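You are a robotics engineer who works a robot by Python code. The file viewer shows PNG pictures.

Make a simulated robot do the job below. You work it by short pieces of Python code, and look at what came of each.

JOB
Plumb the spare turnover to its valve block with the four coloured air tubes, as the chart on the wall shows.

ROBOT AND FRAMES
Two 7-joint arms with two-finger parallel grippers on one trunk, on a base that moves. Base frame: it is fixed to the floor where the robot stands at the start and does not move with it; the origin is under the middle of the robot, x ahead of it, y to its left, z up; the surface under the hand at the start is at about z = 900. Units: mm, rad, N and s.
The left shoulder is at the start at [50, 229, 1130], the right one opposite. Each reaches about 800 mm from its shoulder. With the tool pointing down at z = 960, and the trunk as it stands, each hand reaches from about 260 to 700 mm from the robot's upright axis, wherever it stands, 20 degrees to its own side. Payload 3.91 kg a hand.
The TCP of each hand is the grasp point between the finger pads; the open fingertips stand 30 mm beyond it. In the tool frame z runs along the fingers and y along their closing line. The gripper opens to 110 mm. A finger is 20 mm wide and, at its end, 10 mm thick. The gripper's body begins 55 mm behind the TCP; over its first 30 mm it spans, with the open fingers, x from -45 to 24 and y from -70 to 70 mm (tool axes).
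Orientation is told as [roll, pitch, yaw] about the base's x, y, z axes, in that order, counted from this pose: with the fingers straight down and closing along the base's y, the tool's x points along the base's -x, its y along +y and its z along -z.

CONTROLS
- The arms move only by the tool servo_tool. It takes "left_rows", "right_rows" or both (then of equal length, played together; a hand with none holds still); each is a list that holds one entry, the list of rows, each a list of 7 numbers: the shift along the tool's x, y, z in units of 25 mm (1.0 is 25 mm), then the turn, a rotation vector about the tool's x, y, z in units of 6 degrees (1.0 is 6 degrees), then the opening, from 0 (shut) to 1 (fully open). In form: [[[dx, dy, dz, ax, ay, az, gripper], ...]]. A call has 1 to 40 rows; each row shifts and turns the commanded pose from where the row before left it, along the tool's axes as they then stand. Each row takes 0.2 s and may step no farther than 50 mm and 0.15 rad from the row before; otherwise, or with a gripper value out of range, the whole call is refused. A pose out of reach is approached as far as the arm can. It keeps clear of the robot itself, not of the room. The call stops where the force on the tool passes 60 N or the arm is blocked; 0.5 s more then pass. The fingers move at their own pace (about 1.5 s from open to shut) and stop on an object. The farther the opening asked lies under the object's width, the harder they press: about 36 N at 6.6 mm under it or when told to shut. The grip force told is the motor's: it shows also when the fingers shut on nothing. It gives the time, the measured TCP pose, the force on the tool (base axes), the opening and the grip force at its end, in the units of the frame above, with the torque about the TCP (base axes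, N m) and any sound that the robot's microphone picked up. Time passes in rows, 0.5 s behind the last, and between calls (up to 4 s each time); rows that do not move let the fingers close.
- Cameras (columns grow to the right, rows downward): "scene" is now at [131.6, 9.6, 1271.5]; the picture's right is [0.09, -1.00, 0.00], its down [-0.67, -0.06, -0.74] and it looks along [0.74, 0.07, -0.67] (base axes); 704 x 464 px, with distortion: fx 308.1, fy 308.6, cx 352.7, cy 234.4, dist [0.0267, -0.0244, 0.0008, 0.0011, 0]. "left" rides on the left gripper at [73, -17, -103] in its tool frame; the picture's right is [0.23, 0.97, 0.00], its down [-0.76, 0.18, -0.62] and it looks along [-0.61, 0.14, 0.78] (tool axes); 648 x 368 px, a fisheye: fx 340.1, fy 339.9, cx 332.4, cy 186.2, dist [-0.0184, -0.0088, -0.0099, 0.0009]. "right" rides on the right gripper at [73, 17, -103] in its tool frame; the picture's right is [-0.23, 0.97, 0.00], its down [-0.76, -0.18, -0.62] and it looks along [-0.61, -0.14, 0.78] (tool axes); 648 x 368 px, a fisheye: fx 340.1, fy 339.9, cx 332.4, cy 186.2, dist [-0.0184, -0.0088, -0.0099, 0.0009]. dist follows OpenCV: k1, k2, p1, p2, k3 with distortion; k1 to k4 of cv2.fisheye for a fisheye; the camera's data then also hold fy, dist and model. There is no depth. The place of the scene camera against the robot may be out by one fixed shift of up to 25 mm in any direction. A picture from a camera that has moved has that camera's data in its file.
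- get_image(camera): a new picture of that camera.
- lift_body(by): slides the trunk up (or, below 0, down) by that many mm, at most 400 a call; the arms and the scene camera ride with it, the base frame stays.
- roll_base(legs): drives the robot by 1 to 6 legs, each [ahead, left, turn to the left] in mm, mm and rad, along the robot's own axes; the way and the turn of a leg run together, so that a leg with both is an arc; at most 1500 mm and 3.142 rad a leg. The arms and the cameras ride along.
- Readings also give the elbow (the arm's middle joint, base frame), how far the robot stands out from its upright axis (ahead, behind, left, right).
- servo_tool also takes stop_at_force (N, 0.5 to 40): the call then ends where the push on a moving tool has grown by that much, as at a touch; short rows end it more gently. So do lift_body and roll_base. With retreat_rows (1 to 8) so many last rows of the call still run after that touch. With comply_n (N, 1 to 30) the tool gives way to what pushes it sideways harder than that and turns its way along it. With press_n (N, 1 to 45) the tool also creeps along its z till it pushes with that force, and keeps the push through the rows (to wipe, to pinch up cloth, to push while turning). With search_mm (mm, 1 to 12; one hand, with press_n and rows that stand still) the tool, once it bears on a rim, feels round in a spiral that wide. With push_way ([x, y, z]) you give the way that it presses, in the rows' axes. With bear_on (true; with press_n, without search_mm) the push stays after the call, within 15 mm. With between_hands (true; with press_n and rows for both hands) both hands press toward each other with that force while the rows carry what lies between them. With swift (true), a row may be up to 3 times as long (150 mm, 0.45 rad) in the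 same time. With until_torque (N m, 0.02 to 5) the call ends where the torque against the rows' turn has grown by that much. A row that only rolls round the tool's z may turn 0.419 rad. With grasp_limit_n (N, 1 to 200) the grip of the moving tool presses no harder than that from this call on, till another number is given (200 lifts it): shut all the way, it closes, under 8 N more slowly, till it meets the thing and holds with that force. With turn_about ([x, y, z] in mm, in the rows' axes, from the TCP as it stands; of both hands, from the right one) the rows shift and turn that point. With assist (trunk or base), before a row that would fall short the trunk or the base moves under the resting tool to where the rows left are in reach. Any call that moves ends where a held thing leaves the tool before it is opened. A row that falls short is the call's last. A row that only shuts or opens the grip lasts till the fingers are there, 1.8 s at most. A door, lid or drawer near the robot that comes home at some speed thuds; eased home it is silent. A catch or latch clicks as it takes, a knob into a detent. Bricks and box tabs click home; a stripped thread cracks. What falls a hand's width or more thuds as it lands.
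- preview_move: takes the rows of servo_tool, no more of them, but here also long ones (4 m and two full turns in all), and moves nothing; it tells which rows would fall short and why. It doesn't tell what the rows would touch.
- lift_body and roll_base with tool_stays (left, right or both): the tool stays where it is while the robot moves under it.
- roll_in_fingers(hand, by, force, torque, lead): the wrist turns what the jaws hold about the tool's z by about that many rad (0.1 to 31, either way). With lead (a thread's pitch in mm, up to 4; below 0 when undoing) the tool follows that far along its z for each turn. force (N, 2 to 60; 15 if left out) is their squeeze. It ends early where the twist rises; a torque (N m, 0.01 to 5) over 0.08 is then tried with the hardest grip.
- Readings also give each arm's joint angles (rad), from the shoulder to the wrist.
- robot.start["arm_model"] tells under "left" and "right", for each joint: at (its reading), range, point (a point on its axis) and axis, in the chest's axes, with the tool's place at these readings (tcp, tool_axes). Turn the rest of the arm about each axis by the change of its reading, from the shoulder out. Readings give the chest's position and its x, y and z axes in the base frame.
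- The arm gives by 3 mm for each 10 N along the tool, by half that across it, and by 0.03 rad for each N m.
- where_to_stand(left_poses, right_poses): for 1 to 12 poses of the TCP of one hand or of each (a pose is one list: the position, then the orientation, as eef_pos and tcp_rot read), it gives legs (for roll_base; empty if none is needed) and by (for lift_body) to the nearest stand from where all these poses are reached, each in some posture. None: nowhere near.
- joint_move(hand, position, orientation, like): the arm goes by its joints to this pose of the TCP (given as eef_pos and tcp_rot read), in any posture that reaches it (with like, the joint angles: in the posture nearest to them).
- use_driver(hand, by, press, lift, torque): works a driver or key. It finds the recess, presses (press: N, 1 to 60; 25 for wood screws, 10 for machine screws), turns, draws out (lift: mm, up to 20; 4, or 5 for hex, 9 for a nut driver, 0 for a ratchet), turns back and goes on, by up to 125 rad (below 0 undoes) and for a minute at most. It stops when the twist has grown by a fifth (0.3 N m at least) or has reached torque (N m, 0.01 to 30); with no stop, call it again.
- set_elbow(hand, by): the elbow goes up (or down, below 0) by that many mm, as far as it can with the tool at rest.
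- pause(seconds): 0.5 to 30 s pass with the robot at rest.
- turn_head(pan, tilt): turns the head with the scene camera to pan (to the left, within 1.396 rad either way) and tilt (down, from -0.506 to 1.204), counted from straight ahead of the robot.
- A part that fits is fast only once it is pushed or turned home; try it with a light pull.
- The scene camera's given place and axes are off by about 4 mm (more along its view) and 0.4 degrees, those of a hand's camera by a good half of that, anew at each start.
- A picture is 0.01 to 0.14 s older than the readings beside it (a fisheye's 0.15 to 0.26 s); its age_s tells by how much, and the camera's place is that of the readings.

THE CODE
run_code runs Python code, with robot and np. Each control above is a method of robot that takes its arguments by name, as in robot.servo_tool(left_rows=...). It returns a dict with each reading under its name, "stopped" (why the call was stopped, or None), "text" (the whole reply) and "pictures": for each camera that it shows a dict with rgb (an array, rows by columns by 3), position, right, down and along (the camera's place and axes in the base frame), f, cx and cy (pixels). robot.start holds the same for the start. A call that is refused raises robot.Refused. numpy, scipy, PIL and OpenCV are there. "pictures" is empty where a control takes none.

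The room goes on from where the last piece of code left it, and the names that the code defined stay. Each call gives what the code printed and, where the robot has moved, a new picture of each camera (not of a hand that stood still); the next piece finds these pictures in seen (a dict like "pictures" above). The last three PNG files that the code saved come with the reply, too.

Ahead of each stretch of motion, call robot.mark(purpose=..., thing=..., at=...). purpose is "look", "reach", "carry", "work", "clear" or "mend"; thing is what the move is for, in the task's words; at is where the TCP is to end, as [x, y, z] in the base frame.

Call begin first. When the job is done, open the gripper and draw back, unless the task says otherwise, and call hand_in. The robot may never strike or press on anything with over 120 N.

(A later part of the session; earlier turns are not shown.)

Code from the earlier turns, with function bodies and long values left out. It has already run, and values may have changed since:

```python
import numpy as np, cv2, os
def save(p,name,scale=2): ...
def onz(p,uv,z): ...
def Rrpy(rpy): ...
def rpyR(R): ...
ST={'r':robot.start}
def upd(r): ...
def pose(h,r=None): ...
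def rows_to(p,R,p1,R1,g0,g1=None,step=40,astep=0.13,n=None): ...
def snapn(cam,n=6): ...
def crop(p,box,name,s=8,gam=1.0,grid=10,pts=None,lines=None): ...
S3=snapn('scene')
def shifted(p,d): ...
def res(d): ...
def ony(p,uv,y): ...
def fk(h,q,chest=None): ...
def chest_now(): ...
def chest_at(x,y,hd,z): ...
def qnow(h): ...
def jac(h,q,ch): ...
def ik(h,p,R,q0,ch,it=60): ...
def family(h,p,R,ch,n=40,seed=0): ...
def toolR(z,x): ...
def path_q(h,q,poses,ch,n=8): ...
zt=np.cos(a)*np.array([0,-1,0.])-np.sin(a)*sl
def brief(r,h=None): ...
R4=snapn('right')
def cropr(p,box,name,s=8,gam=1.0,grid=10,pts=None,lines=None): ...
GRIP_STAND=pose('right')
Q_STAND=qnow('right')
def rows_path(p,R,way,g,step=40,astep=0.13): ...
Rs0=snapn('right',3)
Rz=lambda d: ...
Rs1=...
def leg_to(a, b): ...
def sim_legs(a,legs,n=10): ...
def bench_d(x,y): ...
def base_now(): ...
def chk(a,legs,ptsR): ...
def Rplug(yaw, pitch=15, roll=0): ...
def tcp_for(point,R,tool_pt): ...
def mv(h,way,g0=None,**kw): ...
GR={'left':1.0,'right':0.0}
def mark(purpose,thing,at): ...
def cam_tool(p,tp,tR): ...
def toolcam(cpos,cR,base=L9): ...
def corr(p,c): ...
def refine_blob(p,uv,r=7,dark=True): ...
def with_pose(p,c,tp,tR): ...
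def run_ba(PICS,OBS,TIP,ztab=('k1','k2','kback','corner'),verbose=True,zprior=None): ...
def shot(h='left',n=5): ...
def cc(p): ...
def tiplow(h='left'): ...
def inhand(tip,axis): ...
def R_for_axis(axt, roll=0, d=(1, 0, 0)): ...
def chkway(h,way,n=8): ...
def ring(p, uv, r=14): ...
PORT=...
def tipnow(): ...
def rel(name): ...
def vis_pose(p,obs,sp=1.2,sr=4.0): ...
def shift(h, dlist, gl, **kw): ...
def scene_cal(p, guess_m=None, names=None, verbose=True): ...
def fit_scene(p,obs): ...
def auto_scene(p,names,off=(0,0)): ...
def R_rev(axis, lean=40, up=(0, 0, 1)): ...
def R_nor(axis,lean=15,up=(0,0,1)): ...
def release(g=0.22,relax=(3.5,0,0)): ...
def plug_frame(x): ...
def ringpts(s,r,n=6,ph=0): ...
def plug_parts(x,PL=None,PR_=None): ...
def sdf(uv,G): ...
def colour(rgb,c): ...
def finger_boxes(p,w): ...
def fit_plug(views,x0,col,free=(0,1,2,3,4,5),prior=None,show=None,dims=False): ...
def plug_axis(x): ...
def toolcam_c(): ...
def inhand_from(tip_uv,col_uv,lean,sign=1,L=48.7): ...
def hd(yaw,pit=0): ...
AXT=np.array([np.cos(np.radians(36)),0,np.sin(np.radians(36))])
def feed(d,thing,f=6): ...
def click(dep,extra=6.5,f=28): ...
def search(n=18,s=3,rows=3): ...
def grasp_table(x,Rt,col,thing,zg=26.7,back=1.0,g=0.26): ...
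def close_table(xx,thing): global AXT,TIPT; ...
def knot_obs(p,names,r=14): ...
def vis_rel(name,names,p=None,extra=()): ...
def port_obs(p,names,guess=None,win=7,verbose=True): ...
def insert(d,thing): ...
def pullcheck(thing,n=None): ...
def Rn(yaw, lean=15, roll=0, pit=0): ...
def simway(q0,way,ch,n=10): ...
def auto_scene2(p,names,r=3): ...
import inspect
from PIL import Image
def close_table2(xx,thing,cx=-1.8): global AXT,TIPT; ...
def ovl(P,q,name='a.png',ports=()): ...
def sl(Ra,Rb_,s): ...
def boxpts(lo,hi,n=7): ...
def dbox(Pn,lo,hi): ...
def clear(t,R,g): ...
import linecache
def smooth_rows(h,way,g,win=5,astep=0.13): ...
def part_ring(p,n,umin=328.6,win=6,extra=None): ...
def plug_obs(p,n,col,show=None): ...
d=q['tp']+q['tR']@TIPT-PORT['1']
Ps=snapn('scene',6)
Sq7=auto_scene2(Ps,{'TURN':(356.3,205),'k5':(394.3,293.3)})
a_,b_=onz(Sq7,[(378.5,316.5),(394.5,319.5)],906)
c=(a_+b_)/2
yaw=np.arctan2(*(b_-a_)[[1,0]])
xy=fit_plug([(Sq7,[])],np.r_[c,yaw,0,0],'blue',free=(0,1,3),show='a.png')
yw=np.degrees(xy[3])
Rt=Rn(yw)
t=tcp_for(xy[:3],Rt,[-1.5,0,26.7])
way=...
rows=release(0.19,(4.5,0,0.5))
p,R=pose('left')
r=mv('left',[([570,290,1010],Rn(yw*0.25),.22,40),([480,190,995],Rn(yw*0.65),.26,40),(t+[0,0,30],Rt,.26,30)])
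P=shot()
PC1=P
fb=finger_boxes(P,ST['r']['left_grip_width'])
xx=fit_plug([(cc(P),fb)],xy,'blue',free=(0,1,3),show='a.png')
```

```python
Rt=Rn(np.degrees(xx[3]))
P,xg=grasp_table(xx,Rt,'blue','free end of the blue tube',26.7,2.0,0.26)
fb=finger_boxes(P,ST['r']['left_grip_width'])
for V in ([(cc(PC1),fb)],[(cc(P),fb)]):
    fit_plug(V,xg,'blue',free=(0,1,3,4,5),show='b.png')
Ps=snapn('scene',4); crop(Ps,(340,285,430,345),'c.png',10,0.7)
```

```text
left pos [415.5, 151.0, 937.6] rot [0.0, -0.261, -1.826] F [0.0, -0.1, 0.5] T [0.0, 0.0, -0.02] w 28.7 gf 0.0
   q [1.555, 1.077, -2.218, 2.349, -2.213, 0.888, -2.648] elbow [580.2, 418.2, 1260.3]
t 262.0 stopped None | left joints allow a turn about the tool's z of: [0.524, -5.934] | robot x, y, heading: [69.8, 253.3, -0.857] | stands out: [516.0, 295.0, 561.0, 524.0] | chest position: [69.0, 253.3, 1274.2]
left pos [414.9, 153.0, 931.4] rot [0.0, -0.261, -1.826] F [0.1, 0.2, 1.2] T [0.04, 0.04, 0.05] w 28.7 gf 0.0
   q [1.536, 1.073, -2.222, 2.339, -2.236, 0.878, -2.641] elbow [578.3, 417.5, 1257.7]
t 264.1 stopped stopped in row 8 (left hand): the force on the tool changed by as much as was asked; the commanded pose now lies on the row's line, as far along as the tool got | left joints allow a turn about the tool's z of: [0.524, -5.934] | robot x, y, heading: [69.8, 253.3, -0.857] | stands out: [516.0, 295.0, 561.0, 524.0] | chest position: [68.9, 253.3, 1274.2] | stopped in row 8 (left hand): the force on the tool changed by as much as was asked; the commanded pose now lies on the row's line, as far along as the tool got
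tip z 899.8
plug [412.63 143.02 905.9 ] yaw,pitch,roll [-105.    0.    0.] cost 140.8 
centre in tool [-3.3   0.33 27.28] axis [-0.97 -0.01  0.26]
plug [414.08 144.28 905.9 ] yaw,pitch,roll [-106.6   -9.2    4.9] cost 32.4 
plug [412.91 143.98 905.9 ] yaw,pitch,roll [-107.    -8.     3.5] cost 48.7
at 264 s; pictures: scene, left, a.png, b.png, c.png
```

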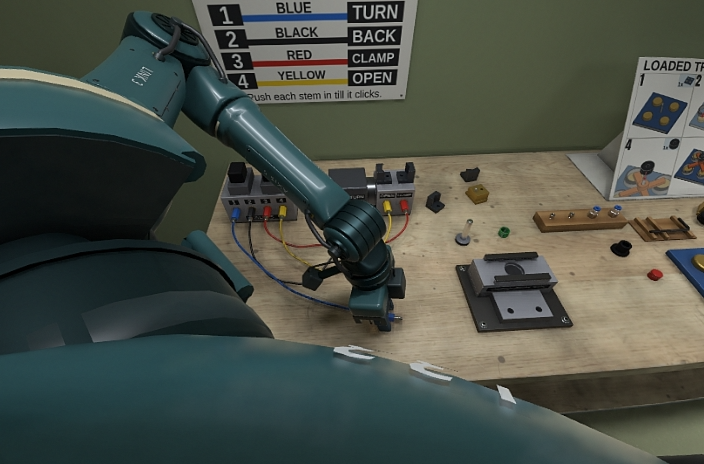

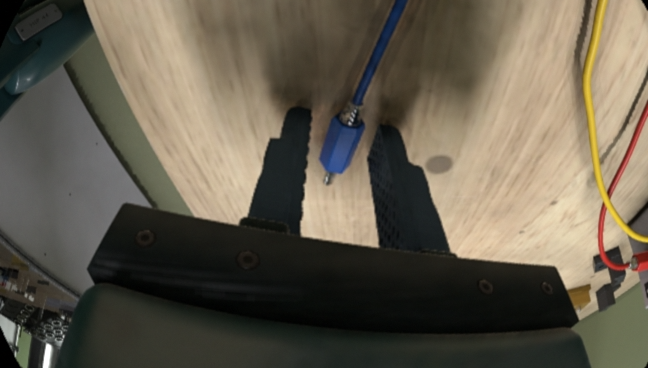

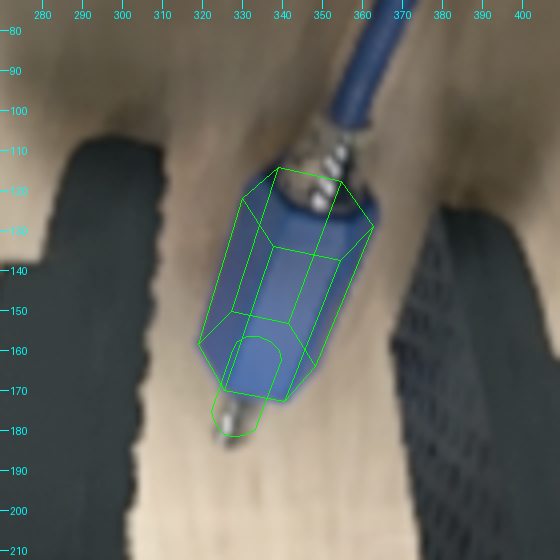

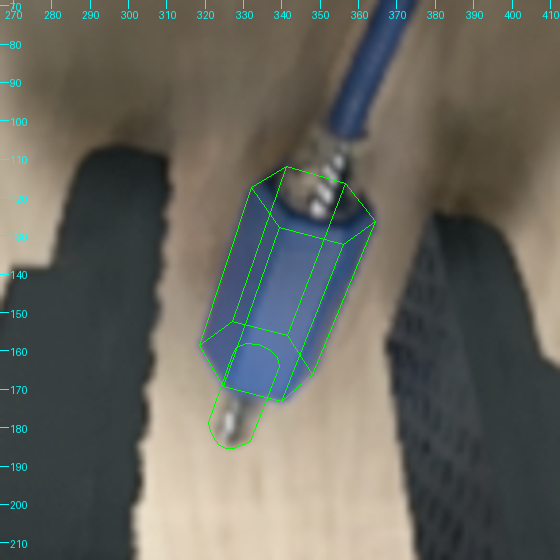

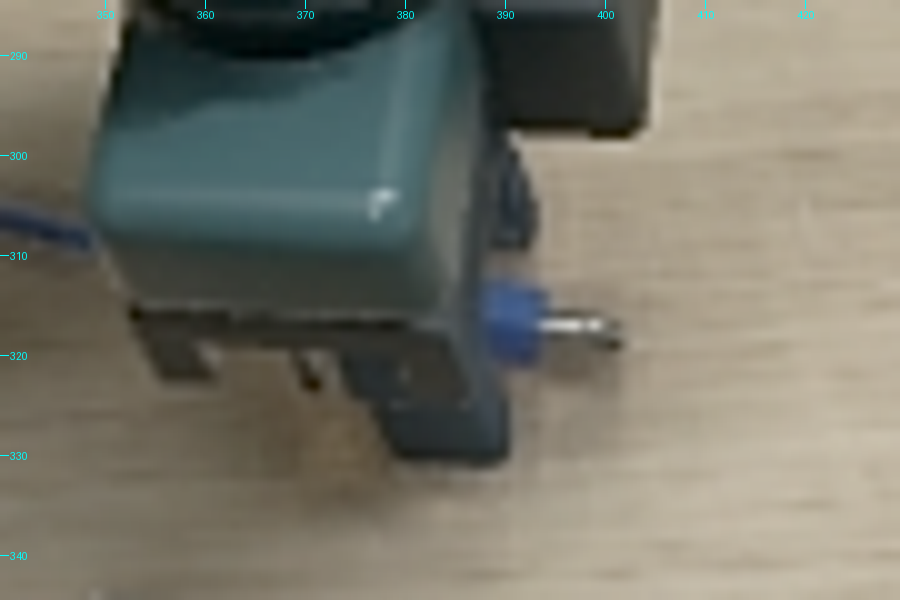

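```python
x=xg.copy(); x[4]=np.radians(-8)
for it in range(2):
    x[2]=899.6+6.3*np.cos(x[4])+12*abs(np.sin(x[4]))
    x=fit_plug([(cc(P),fb)],x,'blue',free=(0,1,3,4,5),show='a.png')
print(plug_axis(x)); xg2=x.copy()
for yw_ in (x[3],x[3]+0.02):
    y=x.copy(); y[3]=yw_; y[:2]=xy[:2]; y=fit_plug([(Sq7,[])],y,'blue',free=(0,1,4),show='b.png')
p,R=pose('left'); print('centre in tool',R.T@(x[:3]-p),'axis',np.round(R.T@plug_axis(x),3))
```

```text
plug [413.04 145.64 907.51] yaw,pitch,roll [-106.5   -6.     0.4] cost 34.9 
plug [413.   145.21 907.11] yaw,pitch,roll [-106.6   -6.3    1.2] cost 37.5 
[-0.28 -0.95  0.11]
plug [415.3  146.09 907.11] yaw,pitch,roll [-106.6   -6.2    1.2] cost 5.4 
plug [415.28 146.02 907.11] yaw,pitch,roll [-105.4   -4.     1.2] cost 5.3 
centre in tool [-1.48  0.13 25.54] axis [-0.99 -0.03  0.15]
at 264 s; pictures: a.png, b.png
```

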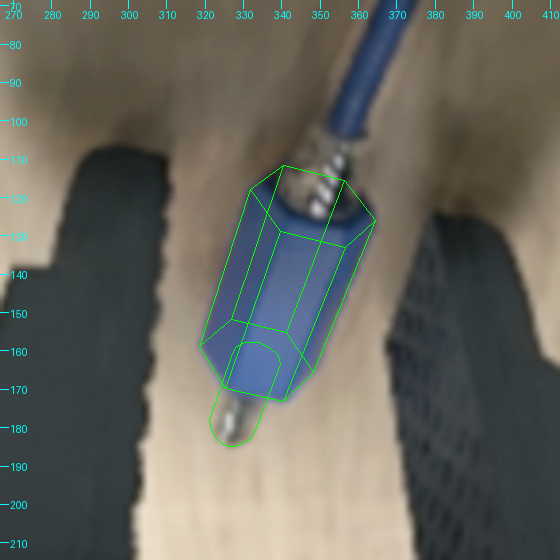

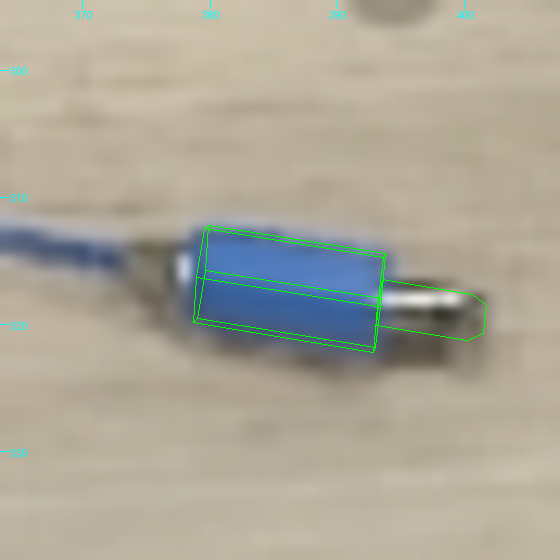

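```python
close_table(xg2,'free end of the blue tube')
P=shot(); p,R=pose('left')
x0=xg2.copy(); x0[3]=np.arctan2(*(R@AXT)[[1,0]])
xh=fit_plug([(cc(P),finger_boxes(P,ST['r']['left_grip_width']))],x0,'blue',free=(0,1),show='a.png'); print(R.T@(xh[:3]-p))
xh2=fit_plug([(cc(P),finger_boxes(P,ST['r']['left_grip_width']))],x0,'blue',free=(0,1,4),show='b.png'); print(R.T@(xh2[:3]-p))
```

```text
left pos [415.2, 153.5, 931.4] rot [0.001, -0.267, -1.831] F [0.6, 0.5, -0.3] T [0.0, 0.01, 0.01] w 13.5 gf 35.9
   q [1.536, 1.079, -2.224, 2.34, -2.238, 0.873, -2.649] elbow [580.1, 418.6, 1257.5]
t 265.1 stopped None | left joints allow a turn about the tool's z of: [0.524, -5.934] | robot x, y, heading: [69.8, 253.3, -0.857] | stands out: [516.0, 295.0, 562.0, 524.0] | chest position: [69.0, 253.3, 1274.2]
TIPT [-27.18   0.    29.63] [-0.99  0.    0.15]
plug [412.79 145.44 907.11] yaw,pitch,roll [-104.9   -6.3    1.2] cost 8.5 
[-1.7  -0.28 25.65]
plug [412.76 145.48 907.11] yaw,pitch,roll [-104.9   -7.5    1.2] cost 7.0 
[-1.67 -0.32 25.64]
at 265 s; pictures: scene, left, a.png, b.png
```

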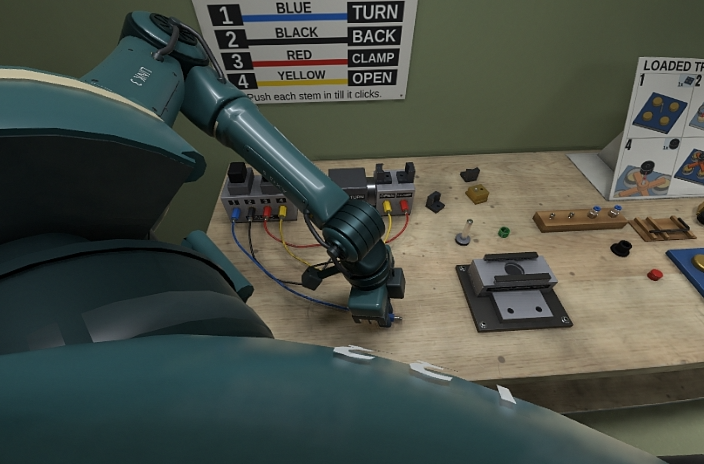

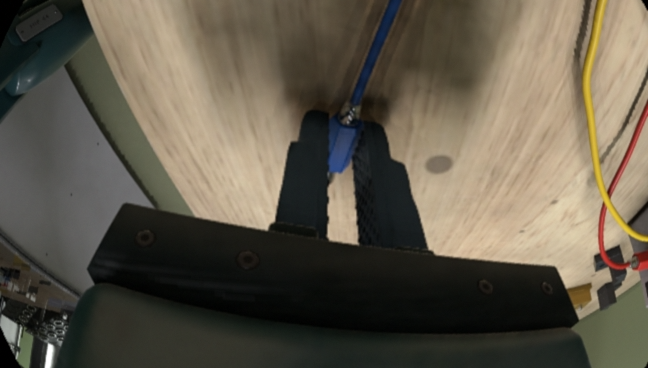

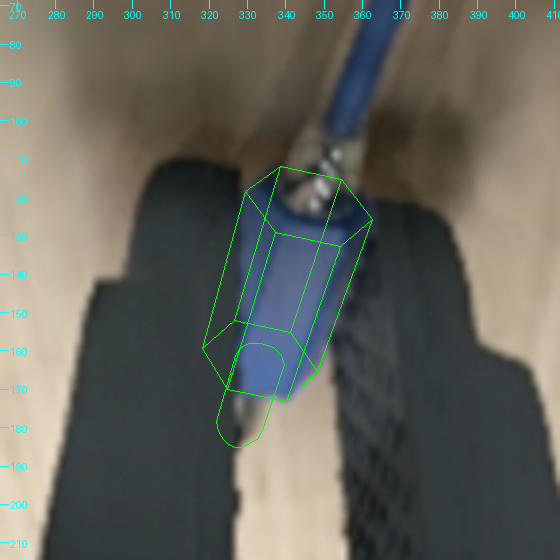

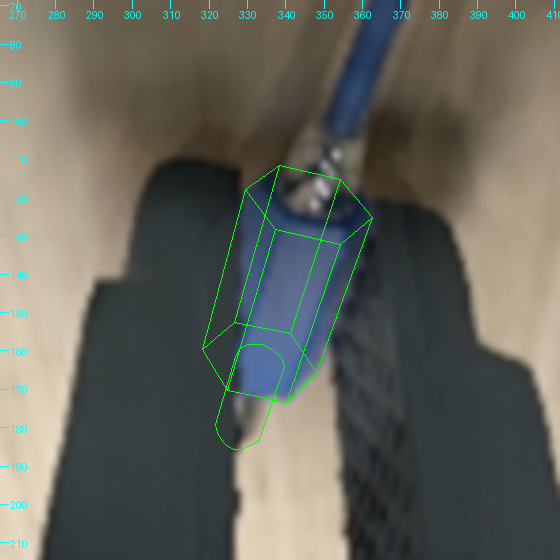

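```python
TIPT=np.array([-27.35,0,29.5])
RI=R_for_axis(AXT); t1=tcp_for(PORT['TURN']+[-13,-2,5],RI,TIPT); print(t1,clear(tcp_for(PORT['TURN']+[15,0,0],RI,TIPT),RI,0.2))
p,R=pose('left')
mark('carry','blue tube to TURN',t1)
r=mv('left',[(p+[4,3,25],R,0,15),([490,165,995],Rn(-45,12),0,30),(t1+[-25,0,12],RI,0,30),(t1,RI,0,12)])
rel('TURN')
P=shot(); o1=part_ring(P,'TURN'); q=vis_pose(P,[o1],sp=1.5,sr=3.0); d=q['tp']+q['tR']@TIPT-PORT['TURN']; print(d)
ovl(P,q,ports=['TURN'])
```

```text
[611.34 179.5  974.97] {'body-jaws': np.float64(14.4)}
left pos [610.7, 179.4, 975.9] rot [0.0, -0.156, -0.001] F [-0.5, 0.7, 0.1] T [-0.01, 0.01, 0.01] w 13.5 gf 35.6
   q [1.604, 1.227, -1.986, 1.948, -1.873, 1.218, -1.487] elbow [569.3, 461.3, 1271.9]
t 269.8 stopped None | left joints allow a turn about the tool's z of: [1.571, -4.538] | robot x, y, heading: [69.8, 253.3, -0.857] | stands out: [516.0, 295.0, 582.0, 523.0] | chest position: [69.3, 251.8, 1276.8]
tip-port [-13.5   -2.13   6.11] axis [ 1.   -0.    0.01]
ring TURN [322.5 189.3] shift [-4.1 -2.5] corr 0.98
pose fix [ 0.48  2.33  0.81  0.16 -0.19  0.23] res 0.04
[-13.02   0.21   6.92]
at 270 s; pictures: scene, left, a.png
```

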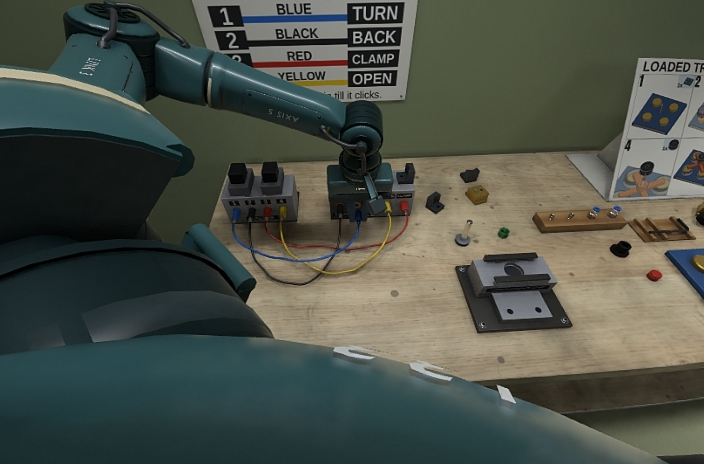

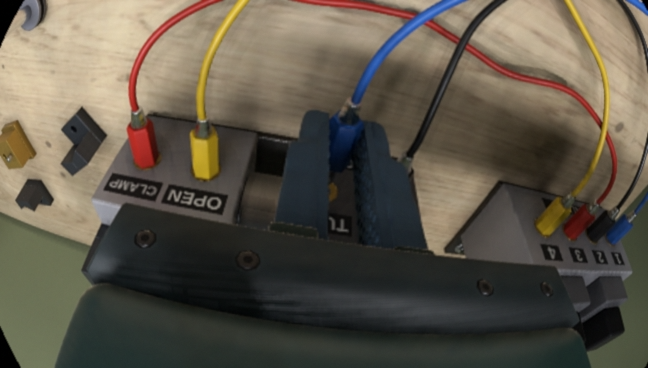

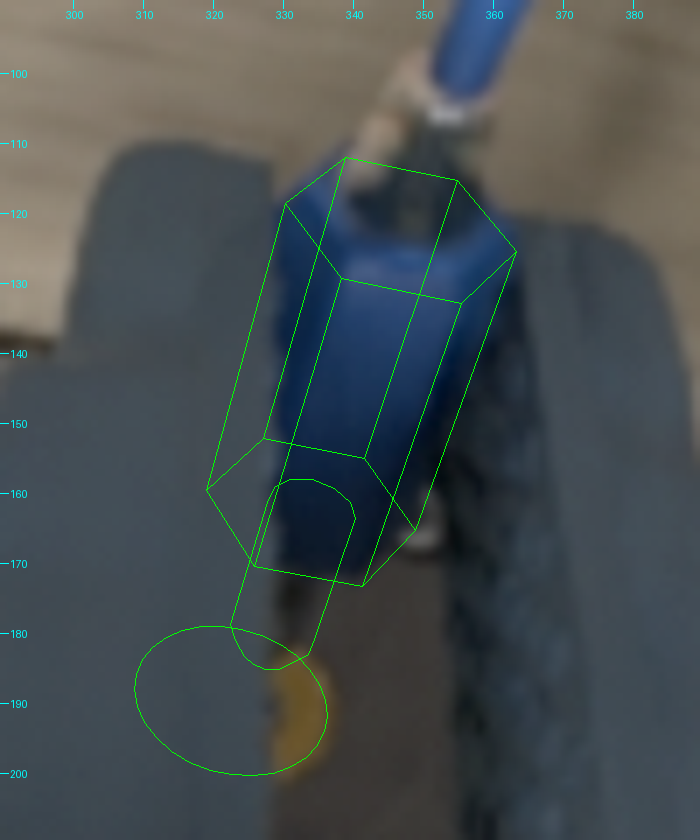

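```python
p,R=pose('left'); tg=p+np.array([-4.5,0,0])-d
mark('carry','blue tube to TURN',tg)
r=mv('left',[(tg,R,0,5)]); rel('TURN')
P=shot(); o1=part_ring(P,'TURN'); q=vis_pose(P,[o1],sp=1.5,sr=3.0); d=q['tp']+q['tR']@TIPT-PORT['TURN']; print(d)
ovl(P,q,ports=['TURN'])
```

```text
left pos [620.3, 178.5, 969.8] rot [0.0, -0.154, -0.001] F [-0.1, 0.6, -0.4] T [0.01, 0.01, -0.01] w 13.5 gf 36.1
   q [1.59, 1.215, -1.988, 1.906, -1.869, 1.196, -1.513] elbow [572.5, 455.8, 1273.2]
t 270.8 stopped None | left joints allow a turn about the tool's z of: [1.396, -4.538] | robot x, y, heading: [69.8, 253.3, -0.857] | stands out: [516.0, 295.0, 580.0, 523.0] | chest position: [69.3, 251.8, 1276.8]
tip-port [-3.95 -3.03 -0.06] axis [ 1. -0.  0.]
ring TURN [326.9 187.2] shift [-4.9 -1.9] corr 0.97
pose fix [ 0.21  2.56  0.49  0.13 -0.09  0.18] res 0.04
[-3.74 -0.47  0.43]
at 271 s; pictures: scene, left, a.png
```

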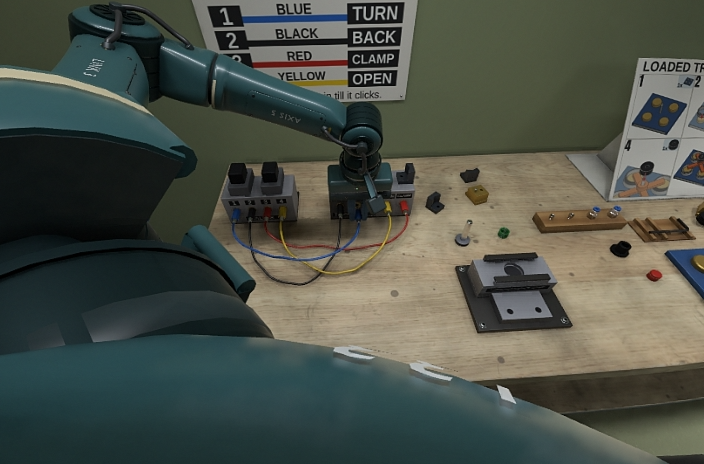

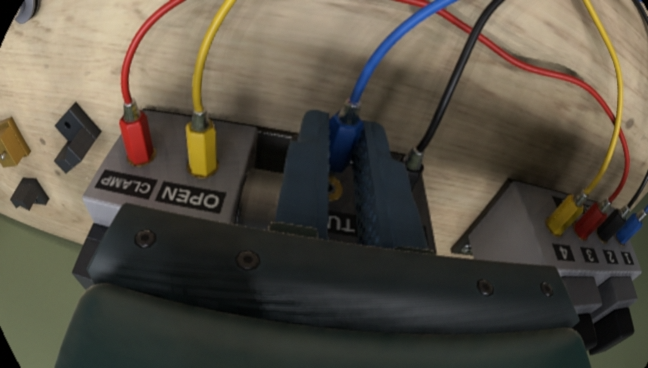

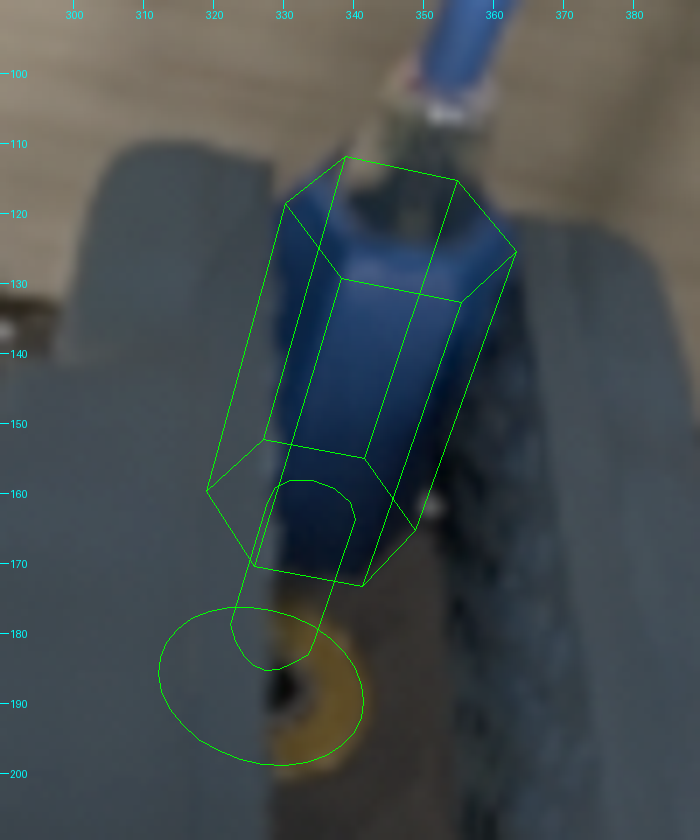

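```python
ok=insert(d,'blue tube into TURN')
rel('TURN')
```

```text
left pos [633.2, 179.1, 970.5] rot [0.004, -0.147, -0.001] F [-7.9, 2.1, 1.8] T [0.03, 0.1, 0.1] w 13.5 gf 35.0
   q [1.587, 1.21, -1.979, 1.85, -1.836, 1.19, -1.569] elbow [573.3, 456.0, 1272.0]
t 273.3 stopped None | left joints allow a turn about the tool's z of: [1.396, -4.538] | robot x, y, heading: [69.7, 253.3, -0.857] | stands out: [515.0, 295.0, 578.0, 524.0] | chest position: [68.5, 253.4, 1275.8]
depth 9.2
left pos [639.9, 179.0, 970.5] rot [0.005, -0.137, -0.004] F [-18.4, 2.9, 6.6] T [0.08, 0.28, 0.03] w 13.5 gf 35.9
   q [1.583, 1.204, -1.974, 1.819, -1.813, 1.187, -1.604] elbow [573.0, 454.5, 1267.1]
t 275.3 stopped None | left joints allow a turn about the tool's z of: [1.396, -4.538] | robot x, y, heading: [69.7, 253.3, -0.855] | stands out: [514.0, 295.0, 576.0, 525.0] | chest position: [67.3, 252.4, 1276.2] | heard: snap
depth 15.9
click True
left pos [638.8, 179.3, 968.8] rot [-0.001, -0.167, 0.001] F [7.9, 0.3, 3.8] T [0.0, -0.33, 0.01] w 13.5 gf 35.9
   q [1.581, 1.211, -1.974, 1.854, -1.864, 1.189, -1.553] elbow [572.3, 456.2, 1269.9]
t 276.6 stopped None | left joints allow a turn about the tool's z of: [1.396, -4.538] | robot x, y, heading: [69.9, 253.3, -0.855] | stands out: [516.0, 295.0, 580.0, 523.0] | chest position: [69.0, 252.1, 1276.4]
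tip-port [14.87 -2.2  -0.64] axis [1.   0.   0.02]
at 277 s; pictures: scene, left
```

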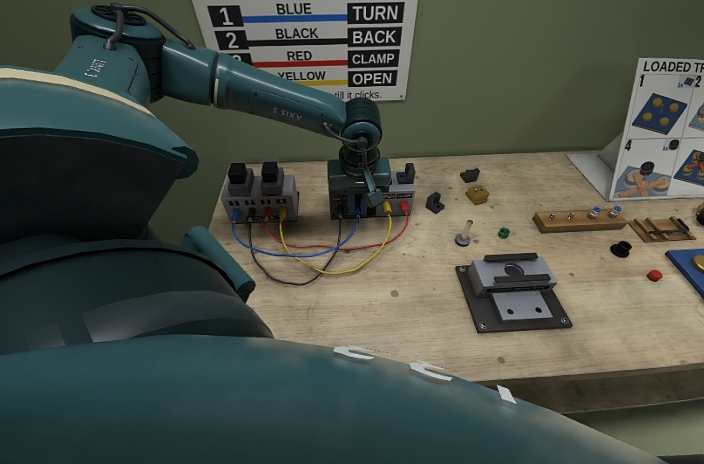

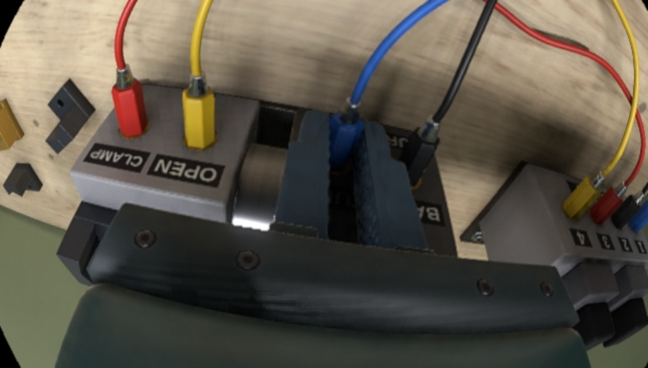

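```python
ks=sorted([k for k in linecache.cache if k.startswith('code') and k[4:].isdigit()],key=lambda s:int(s[4:]))
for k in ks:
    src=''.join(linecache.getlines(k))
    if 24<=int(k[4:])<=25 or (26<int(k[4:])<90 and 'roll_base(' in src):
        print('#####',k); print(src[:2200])
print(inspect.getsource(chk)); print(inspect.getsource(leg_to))
save(S3,'a.png',2.0)
Image.fromarray(R4['rgb']).rotate(180).resize((1296,736),Image.LANCZOS).save('b.png')
Rn_=snapn('right',3); Image.fromarray(Rn_['rgb']).rotate(180).resize((1296,736),Image.LANCZOS).save('c.png')
print(pose('right'),qnow('right'),Q_STAND)
```

```text
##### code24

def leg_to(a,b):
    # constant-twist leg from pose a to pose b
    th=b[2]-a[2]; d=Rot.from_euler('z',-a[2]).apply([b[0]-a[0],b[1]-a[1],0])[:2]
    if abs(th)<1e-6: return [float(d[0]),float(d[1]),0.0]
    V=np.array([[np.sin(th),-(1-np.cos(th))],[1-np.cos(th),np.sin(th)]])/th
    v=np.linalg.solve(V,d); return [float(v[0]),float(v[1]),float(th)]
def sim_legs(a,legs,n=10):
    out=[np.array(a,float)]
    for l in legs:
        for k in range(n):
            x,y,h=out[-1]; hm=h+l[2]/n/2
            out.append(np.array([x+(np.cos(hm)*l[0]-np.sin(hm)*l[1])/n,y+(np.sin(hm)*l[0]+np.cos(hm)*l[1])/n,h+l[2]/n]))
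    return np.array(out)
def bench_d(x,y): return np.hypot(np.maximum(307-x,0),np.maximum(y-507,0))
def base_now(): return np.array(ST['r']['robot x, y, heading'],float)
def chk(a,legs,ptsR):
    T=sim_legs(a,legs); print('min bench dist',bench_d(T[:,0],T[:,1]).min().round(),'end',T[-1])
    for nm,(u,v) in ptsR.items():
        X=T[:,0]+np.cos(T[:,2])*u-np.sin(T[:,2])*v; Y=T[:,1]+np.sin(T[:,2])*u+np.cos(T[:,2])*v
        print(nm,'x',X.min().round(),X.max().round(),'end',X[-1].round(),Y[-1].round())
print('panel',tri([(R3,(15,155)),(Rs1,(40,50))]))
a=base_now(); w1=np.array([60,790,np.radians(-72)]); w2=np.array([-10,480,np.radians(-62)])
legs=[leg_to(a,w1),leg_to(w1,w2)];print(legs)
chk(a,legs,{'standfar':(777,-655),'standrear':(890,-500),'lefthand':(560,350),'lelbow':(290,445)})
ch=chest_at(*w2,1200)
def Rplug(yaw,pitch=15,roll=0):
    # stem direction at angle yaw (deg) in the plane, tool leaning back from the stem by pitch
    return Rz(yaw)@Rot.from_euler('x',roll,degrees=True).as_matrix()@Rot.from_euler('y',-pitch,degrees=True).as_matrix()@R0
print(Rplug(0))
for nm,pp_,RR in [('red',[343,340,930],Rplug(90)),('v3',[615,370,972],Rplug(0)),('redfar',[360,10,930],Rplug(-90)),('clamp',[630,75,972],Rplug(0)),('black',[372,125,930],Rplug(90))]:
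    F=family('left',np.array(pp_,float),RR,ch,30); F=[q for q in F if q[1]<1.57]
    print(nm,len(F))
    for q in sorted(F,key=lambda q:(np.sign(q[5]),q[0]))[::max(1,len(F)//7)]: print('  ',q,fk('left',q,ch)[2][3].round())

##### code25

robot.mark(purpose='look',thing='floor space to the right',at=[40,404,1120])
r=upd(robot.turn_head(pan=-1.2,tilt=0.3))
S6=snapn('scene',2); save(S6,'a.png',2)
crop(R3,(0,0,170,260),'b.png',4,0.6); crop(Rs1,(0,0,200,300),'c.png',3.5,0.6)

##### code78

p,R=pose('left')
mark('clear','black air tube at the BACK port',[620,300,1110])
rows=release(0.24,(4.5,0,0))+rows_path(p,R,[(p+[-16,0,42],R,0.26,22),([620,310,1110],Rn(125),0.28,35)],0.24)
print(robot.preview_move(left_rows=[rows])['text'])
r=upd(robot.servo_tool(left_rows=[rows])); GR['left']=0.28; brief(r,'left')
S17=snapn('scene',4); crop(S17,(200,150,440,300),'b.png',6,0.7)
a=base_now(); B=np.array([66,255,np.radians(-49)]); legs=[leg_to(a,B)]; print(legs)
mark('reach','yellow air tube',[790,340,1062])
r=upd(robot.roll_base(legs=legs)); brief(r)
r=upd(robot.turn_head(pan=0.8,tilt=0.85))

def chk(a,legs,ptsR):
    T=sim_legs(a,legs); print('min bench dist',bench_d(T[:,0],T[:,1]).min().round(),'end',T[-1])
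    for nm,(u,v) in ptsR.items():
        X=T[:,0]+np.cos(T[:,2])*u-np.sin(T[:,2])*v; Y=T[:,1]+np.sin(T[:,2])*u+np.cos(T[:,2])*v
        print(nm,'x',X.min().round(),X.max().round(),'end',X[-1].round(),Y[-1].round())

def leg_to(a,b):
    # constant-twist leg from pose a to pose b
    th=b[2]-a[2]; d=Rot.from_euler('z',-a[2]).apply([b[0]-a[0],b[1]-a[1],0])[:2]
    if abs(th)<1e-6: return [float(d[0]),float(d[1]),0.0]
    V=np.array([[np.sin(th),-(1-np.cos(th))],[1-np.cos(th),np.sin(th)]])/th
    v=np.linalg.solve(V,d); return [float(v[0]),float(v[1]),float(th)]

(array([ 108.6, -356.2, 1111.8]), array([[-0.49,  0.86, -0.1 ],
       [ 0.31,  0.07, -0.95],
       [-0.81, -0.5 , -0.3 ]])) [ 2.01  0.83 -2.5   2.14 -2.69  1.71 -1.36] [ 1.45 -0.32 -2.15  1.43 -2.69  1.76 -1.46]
at 277 s; pictures: a.png, b.png, c.png
```

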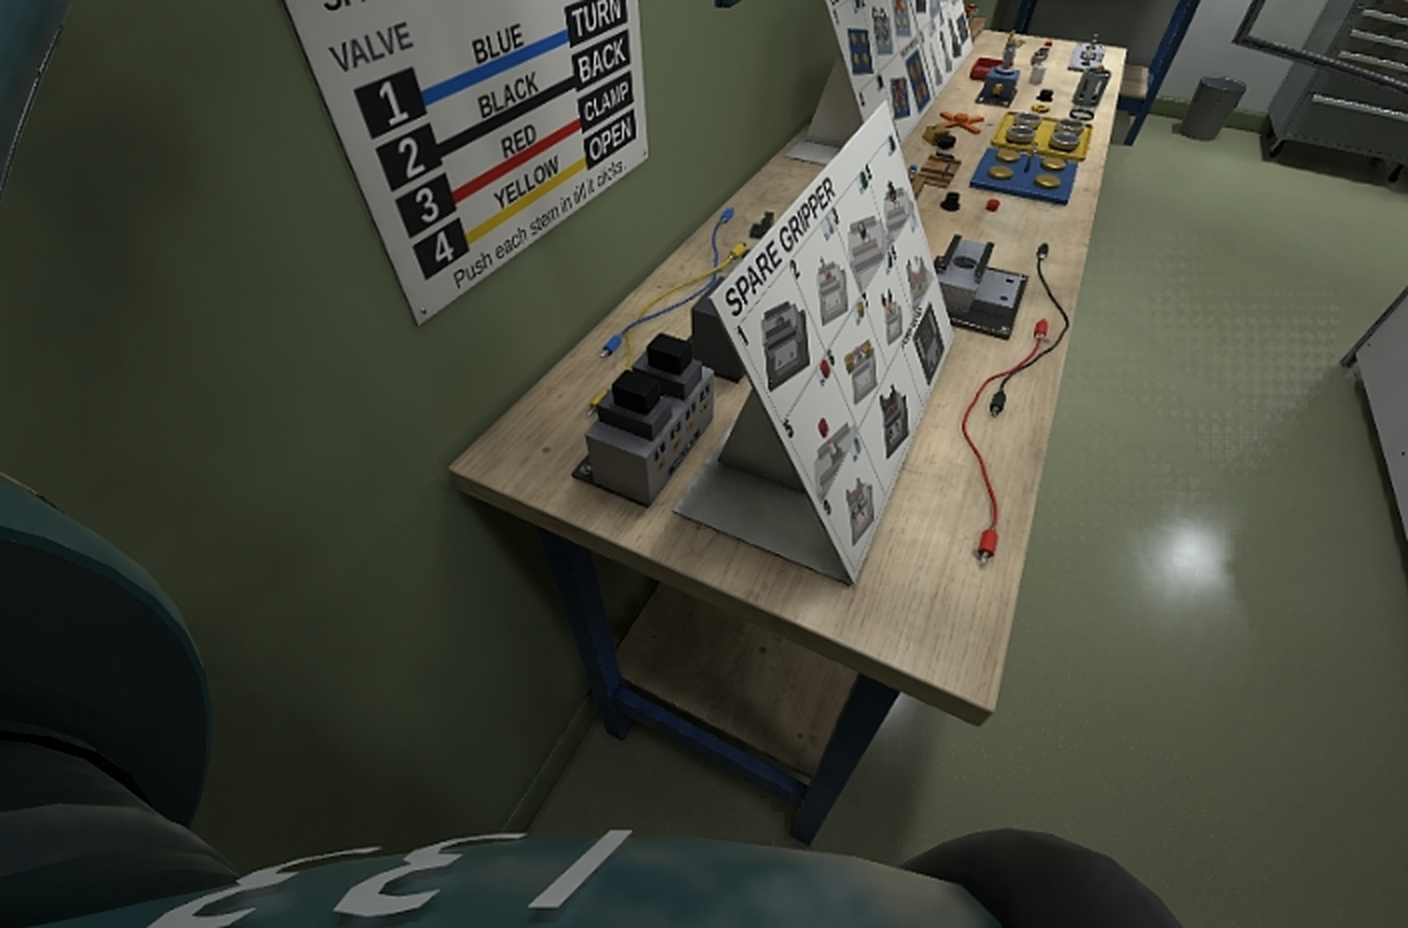

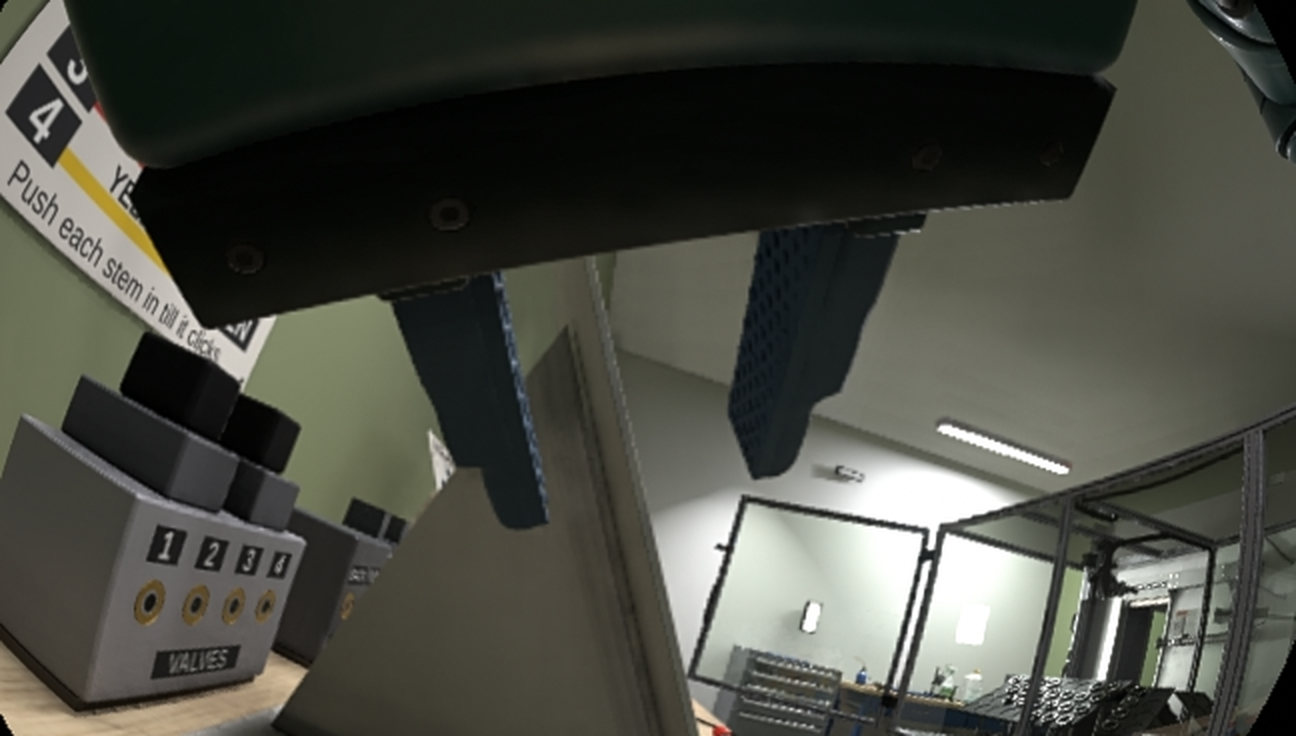

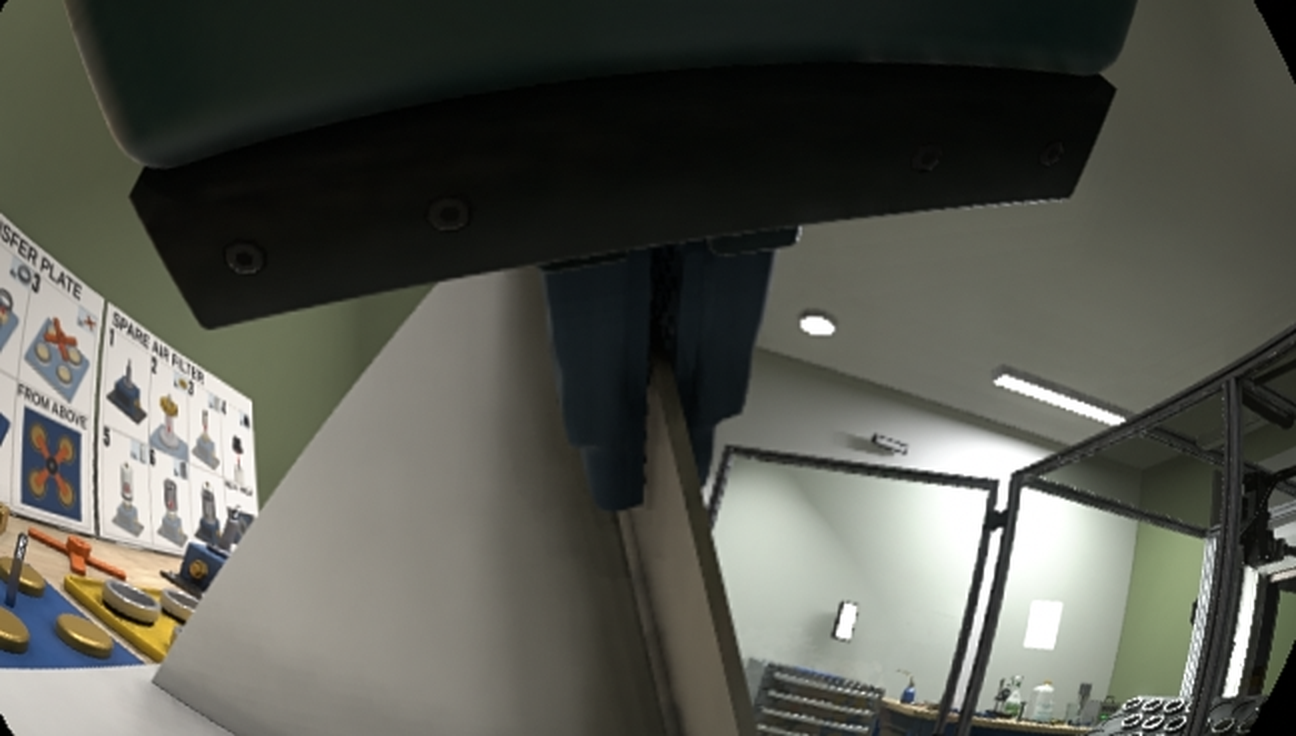

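```python
A=np.hstack([Rs0['rgb'][0:200,400:648],Rs1['rgb'][0:200,400:648],Rn_['rgb'][0:200,400:648]]); Image.fromarray(A).resize((1488,400),Image.BICUBIC).save('a.png')
print([ (j['range']) for j in robot.start['arm_model']['right']['joints']] if 'joints' in robot.start['arm_model']['right'] else robot.start['arm_model']['right'])
pG,RG=GRIP_STAND
qr=qnow('right'); b0=base_now(); pr,Rr=pose('right')
res=[]
for bx,by,th in [(398,900,-88),(300,880,-80),(200,850,-75),(150,820,-70),(100,800,-70),(100,800,-80),(200,850,-85),(60,760,-70),(250,900,-70),(150,880,-65)]:
    ch=chest_at(bx,by,np.radians(th),1279)
    way=[(pG+[-190,0,50],RG),(pG+[-175,0,0],RG),(pG+[-38,0,0],RG),(pG+[-38,0,0]-zt*70,RG)]
    out=path_q('right',qr,way,ch,10)
    print((bx,by,th),'bench d',bench_d(np.array(bx),np.array(by)).round(),[round(w,1) for q,w,el in out],'J6',[round(q[5],2) for q,w,el in out],'J4',[round(q[3],2) for q,w,el in out],'el',out[2][2].round())
```

```text
{'at': [2.28533, 0.26651, -1.37253, 1.38876, -0.8971, 2.00992, -1.78896], 'range': [[-1.15192, 2.96706], [-0.40143, 2.56563], [-2.56563, 2.56563], [0.03491, 2.51327], [-2.86234, 2.86234], [-2.00713, 2.00713], [-3.00197, 3.00197]], 'point': [[50.0, -164.6, 0.0], [50.0, -229.0, 0.0], [117.8, -253.5, 58.8], [277.2, -291.7, 202.3], [310.2, -215.6, 254.6], [350.4, -35.6, 341.7], [350.4, -35.5, 286.7]], 'axis': [[0.0, -1.0, 0.0], [0.6553, 0.0, -0.7554], [0.7287, -0.2634, 0.6321], [-0.6816, -0.1899, 0.7066], [0.1969, 0.8825, 0.4272], [-0.976, 0.2178, 0.0001], [0.0004, 0.0021, -1.0]], 'slides': [False, False, False, False, False, False, False], 'tcp': [350.5, -35.2, 151.7], 'tool_axes': [[-1.0, 0.0013, -0.0004], [0.0013, 1.0, 0.0021], [0.0004, 0.0021, -1.0]]}
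(398, 900, -88) bench d 393.0 [np.float64(0.0), np.float64(0.1), np.float64(0.0), np.float64(0.1)] J6 [np.float64(1.78), np.float64(1.79), np.float64(1.78), np.float64(1.99)] J4 [np.float64(2.13), np.float64(1.99), np.float64(1.6), np.float64(1.74)] el [ 262.  547. 1249.]
(300, 880, -80) bench d 373.0 [np.float64(0.0), np.float64(0.1), np.float64(0.0), np.float64(14.3)] J6 [np.float64(1.96), np.float64(1.93), np.float64(1.83), np.float64(2.0)] J4 [np.float64(2.02), np.float64(1.88), np.float64(1.36), np.float64(1.48)] el [ 257.  537. 1237.]
(200, 850, -75) bench d 359.0 [np.float64(0.0), np.float64(0.1), np.float64(40.8), np.float64(70.9)] J6 [np.float64(1.98), np.float64(1.93), np.float64(1.88), np.float64(2.0)] J4 [np.float64(1.79), np.float64(1.64), np.float64(1.18), np.float64(1.35)] el [ 191.  523. 1185.]
(150, 820, -70) bench d 350.0 [np.float64(0.1), np.float64(0.1), np.float64(68.7), np.float64(103.5)] J6 [np.float64(1.99), np.float64(1.95), np.float64(1.91), np.float64(2.0)] J4 [np.float64(1.69), np.float64(1.53), np.float64(1.16), np.float64(1.31)] el [ 169.  495. 1183.]
(100, 800, -70) bench d 359.0 [np.float64(16.8), np.float64(21.1), np.float64(122.9), np.float64(157.3)] J6 [np.float64(2.0), np.float64(2.0), np.float64(1.86), np.float64(1.98)] J4 [np.float64(1.52), np.float64(1.35), np.float64(1.19), np.float64(1.34)] el [ 120.  474. 1186.]
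(100, 800, -80) bench d 359.0 [np.float64(40.6), np.float64(48.0), np.float64(178.7), np.float64(210.3)] J6 [np.float64(2.0), np.float64(2.0), np.float64(1.75), np.float64(1.86)] J4 [np.float64(1.44), np.float64(1.39), np.float64(1.32), np.float64(1.47)] el [  63.  473. 1193.]
(200, 850, -85) bench d 359.0 [np.float64(0.0), np.float64(0.1), np.float64(97.4), np.float64(123.3)] J6 [np.float64(1.92), np.float64(1.88), np.float64(1.77), np.float64(1.91)] J4 [np.float64(1.67), np.float64(1.51), np.float64(1.31), np.float64(1.49)] el [ 135.  526. 1196.]
(60, 760, -70) bench d 354.0 [np.float64(63.6), np.float64(65.0), np.float64(175.0), np.float64(212.8)] J6 [np.float64(2.0), np.float64(2.0), np.float64(1.86), np.float64(1.95)] J4 [np.float64(1.49), np.float64(1.27), np.float64(1.25), np.float64(1.39)] el [  80.  434. 1186.]
(250, 900, -70) bench d 397.0 [np.float64(0.0), np.float64(0.1), np.float64(0.0), np.float64(0.1)] J6 [np.float64(1.98), np.float64(1.94), np.float64(1.81), np.float64(1.98)] J4 [np.float64(1.96), np.float64(1.81), np.float64(1.23), np.float64(1.32)] el [ 255.  543. 1236.]
(150, 880, -65) bench d 405.0 [np.float64(0.1), np.float64(0.1), np.float64(26.1), np.float64(49.6)] J6 [np.float64(1.99), np.float64(1.93), np.float64(1.8), np.float64(1.98)] J4 [np.float64(1.69), np.float64(1.53), np.float64(0.91), np.float64(1.11)] el [ 198.  558. 1183.]
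at 277 s; pictures: a.png
```

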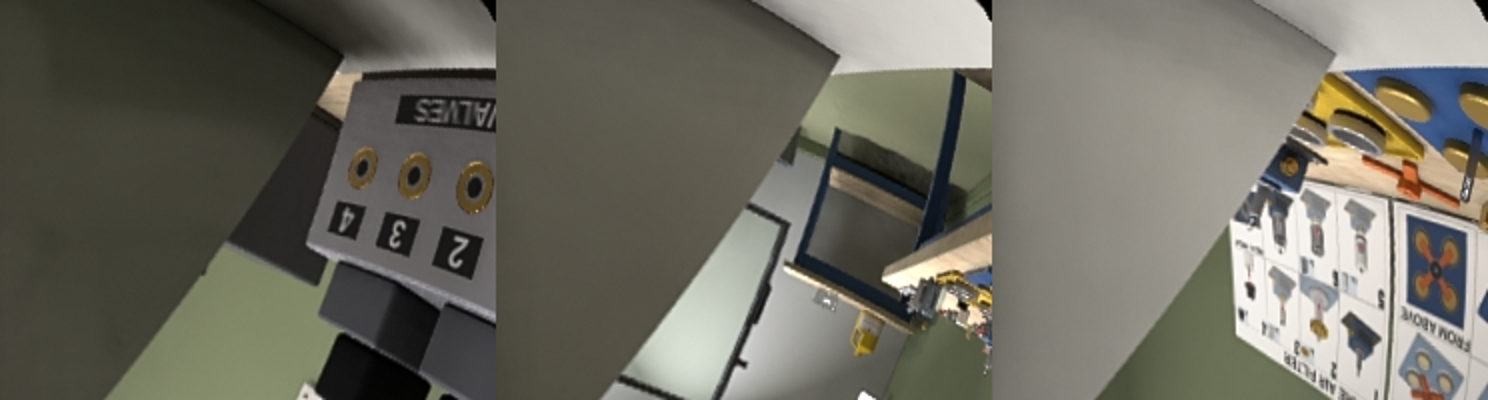

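```python
a=base_now(); BF=np.array([300,900,np.radians(-78)]); w1=np.array([55,730,np.radians(-62)])
p,R=pose('left')
tL=np.array([600,70,1205.]); RL=Rn(0,-18)
wayL=[(p+[-10,0,42],R,0.19,15),([615,150,1100],Rn(0,-4),0.6,40),(tL,RL,1.0,40)]
qL=simway(qnow('left'),wayL,chest_now())
t_,R_,Pj,_=fk('left',qL,chest_now())
toR=lambda v:tuple((Rz(-np.degrees(a[2]))@(np.array(v)-[a[0],a[1],0]))[:2].round())
pts={'standfar':(777,-655),'standrear':(890,-500),'ltcp':toR(t_),'lwrist':toR(Pj[5]),'lelbow':toR(Pj[3])}; print(pts)
legs=[leg_to(a,w1),leg_to(w1,BF)]; print(legs); chk(a,legs,pts)
ch=chest_at(*BF,1279)
prF=np.r_[BF[:2],0]+Rz(np.degrees(BF[2]-a[2]))@(pr-[a[0],a[1],0]); print(prF)
for wd in ([0,70,0],[0,70,15],-zt*70):
    way=[([200,410,1095],Rz(-10)@RG),(pG+[-190,0,30],RG),(pG+[-180,0,0],RG),(pG+[-38,0,0],RG),(pG+[-38,0,0]+wd,RG)]
    for q,w,el in path_q('right',qr,[(np.array(w[0],float),w[1]) for w in way],ch,10): print('  ',q,round(w,1),el.round())
    print()
```

```text
[ 629.  179. 1011.] [ 1.66  1.25 -1.94  1.93 -1.82  1.3  -1.56] 0.0 el [ 568.  467. 1280.] wr [ 597.  179. 1198.]
   [ 615  150 1100] [ 1.8   1.17 -1.81  1.78 -1.42  1.53 -1.69] 0.0 el [ 573.  445. 1302.] wr [ 628.  150. 1290.]
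   [ 600.   70. 1205.] [ 1.88  0.87 -1.7   1.38 -1.08  1.77 -1.72] 0.0 el [ 579.  356. 1339.] wr [ 659.   70. 1386.]
{'standfar': (777, -655), 'standrear': (890, -500), 'ltcp': (np.float64(486.0), np.float64(280.0)), 'lwrist': (np.float64(525.0), np.float64(324.0)), 'lelbow': (np.float64(256.0), np.float64(451.0))}
[[-402.1368115662578, 258.32355824076575, -0.2271041362364843], [-76.20016275022925, 289.3072328055215, -0.27925268031909267]]
min bench dist 237.0 end [300.01 900.02  -1.36]
standfar x -181.0 86.0 end -179.0 4.0
standrear x -4.0 277.0 end -4.0 -74.0
ltcp x 530.0 675.0 end 675.0 483.0
lwrist x 588.0 726.0 end 726.0 454.0
lelbow x 566.0 794.0 end 794.0 743.0
[  38.24  348.21 1111.8 ]
   [ 1.81  0.42 -2.3   2.21 -2.61  1.93 -1.22] 0.0 [  35.  502. 1333.]
   [ 1.65  0.1  -2.24  1.97 -2.63  1.91 -1.24] 0.0 [ 137.  497. 1290.]
   [ 1.57  0.05 -2.27  1.88 -2.66  1.89 -1.22] 0.0 [ 152.  500. 1267.]
   [ 1.47 -0.32 -2.16  1.35 -2.58  1.8  -1.42] 0.0 [ 256.  546. 1239.]
   [ 1.44 -0.38 -2.14  1.47 -2.55  1.98 -1.34] 0.1 [ 272.  559. 1231.]

   [ 1.81  0.42 -2.3   2.21 -2.61  1.93 -1.22] 0.0 [  35.  502. 1333.]
   [ 1.65  0.1  -2.24  1.97 -2.63  1.91 -1.24] 0.0 [ 137.  497. 1290.]
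   [ 1.57  0.05 -2.27  1.88 -2.66  1.89 -1.22] 0.0 [ 152.  500. 1267.]
   [ 1.47 -0.32 -2.16  1.35 -2.58  1.8  -1.42] 0.0 [ 256.  546. 1239.]
   [ 1.47 -0.37 -2.11  1.5  -2.53  2.   -1.35] 0.1 [ 270.  556. 1241.]

   [ 1.81  0.42 -2.3   2.21 -2.61  1.93 -1.22] 0.0 [  35.  502. 1333.]
   [ 1.65  0.1  -2.24  1.97 -2.63  1.91 -1.24] 0.0 [ 137.  497. 1290.]
   [ 1.57  0.05 -2.27  1.88 -2.66  1.89 -1.22] 0.0 [ 152.  500. 1267.]
   [ 1.47 -0.32 -2.16  1.35 -2.58  1.8  -1.42] 0.0 [ 256.  546. 1239.]
   [ 1.48 -0.39 -2.09  1.45 -2.53  1.98 -1.38] 0.1 [ 275.  560. 1242.]
at 277 s; pictures: none, as the robot has not moved
```

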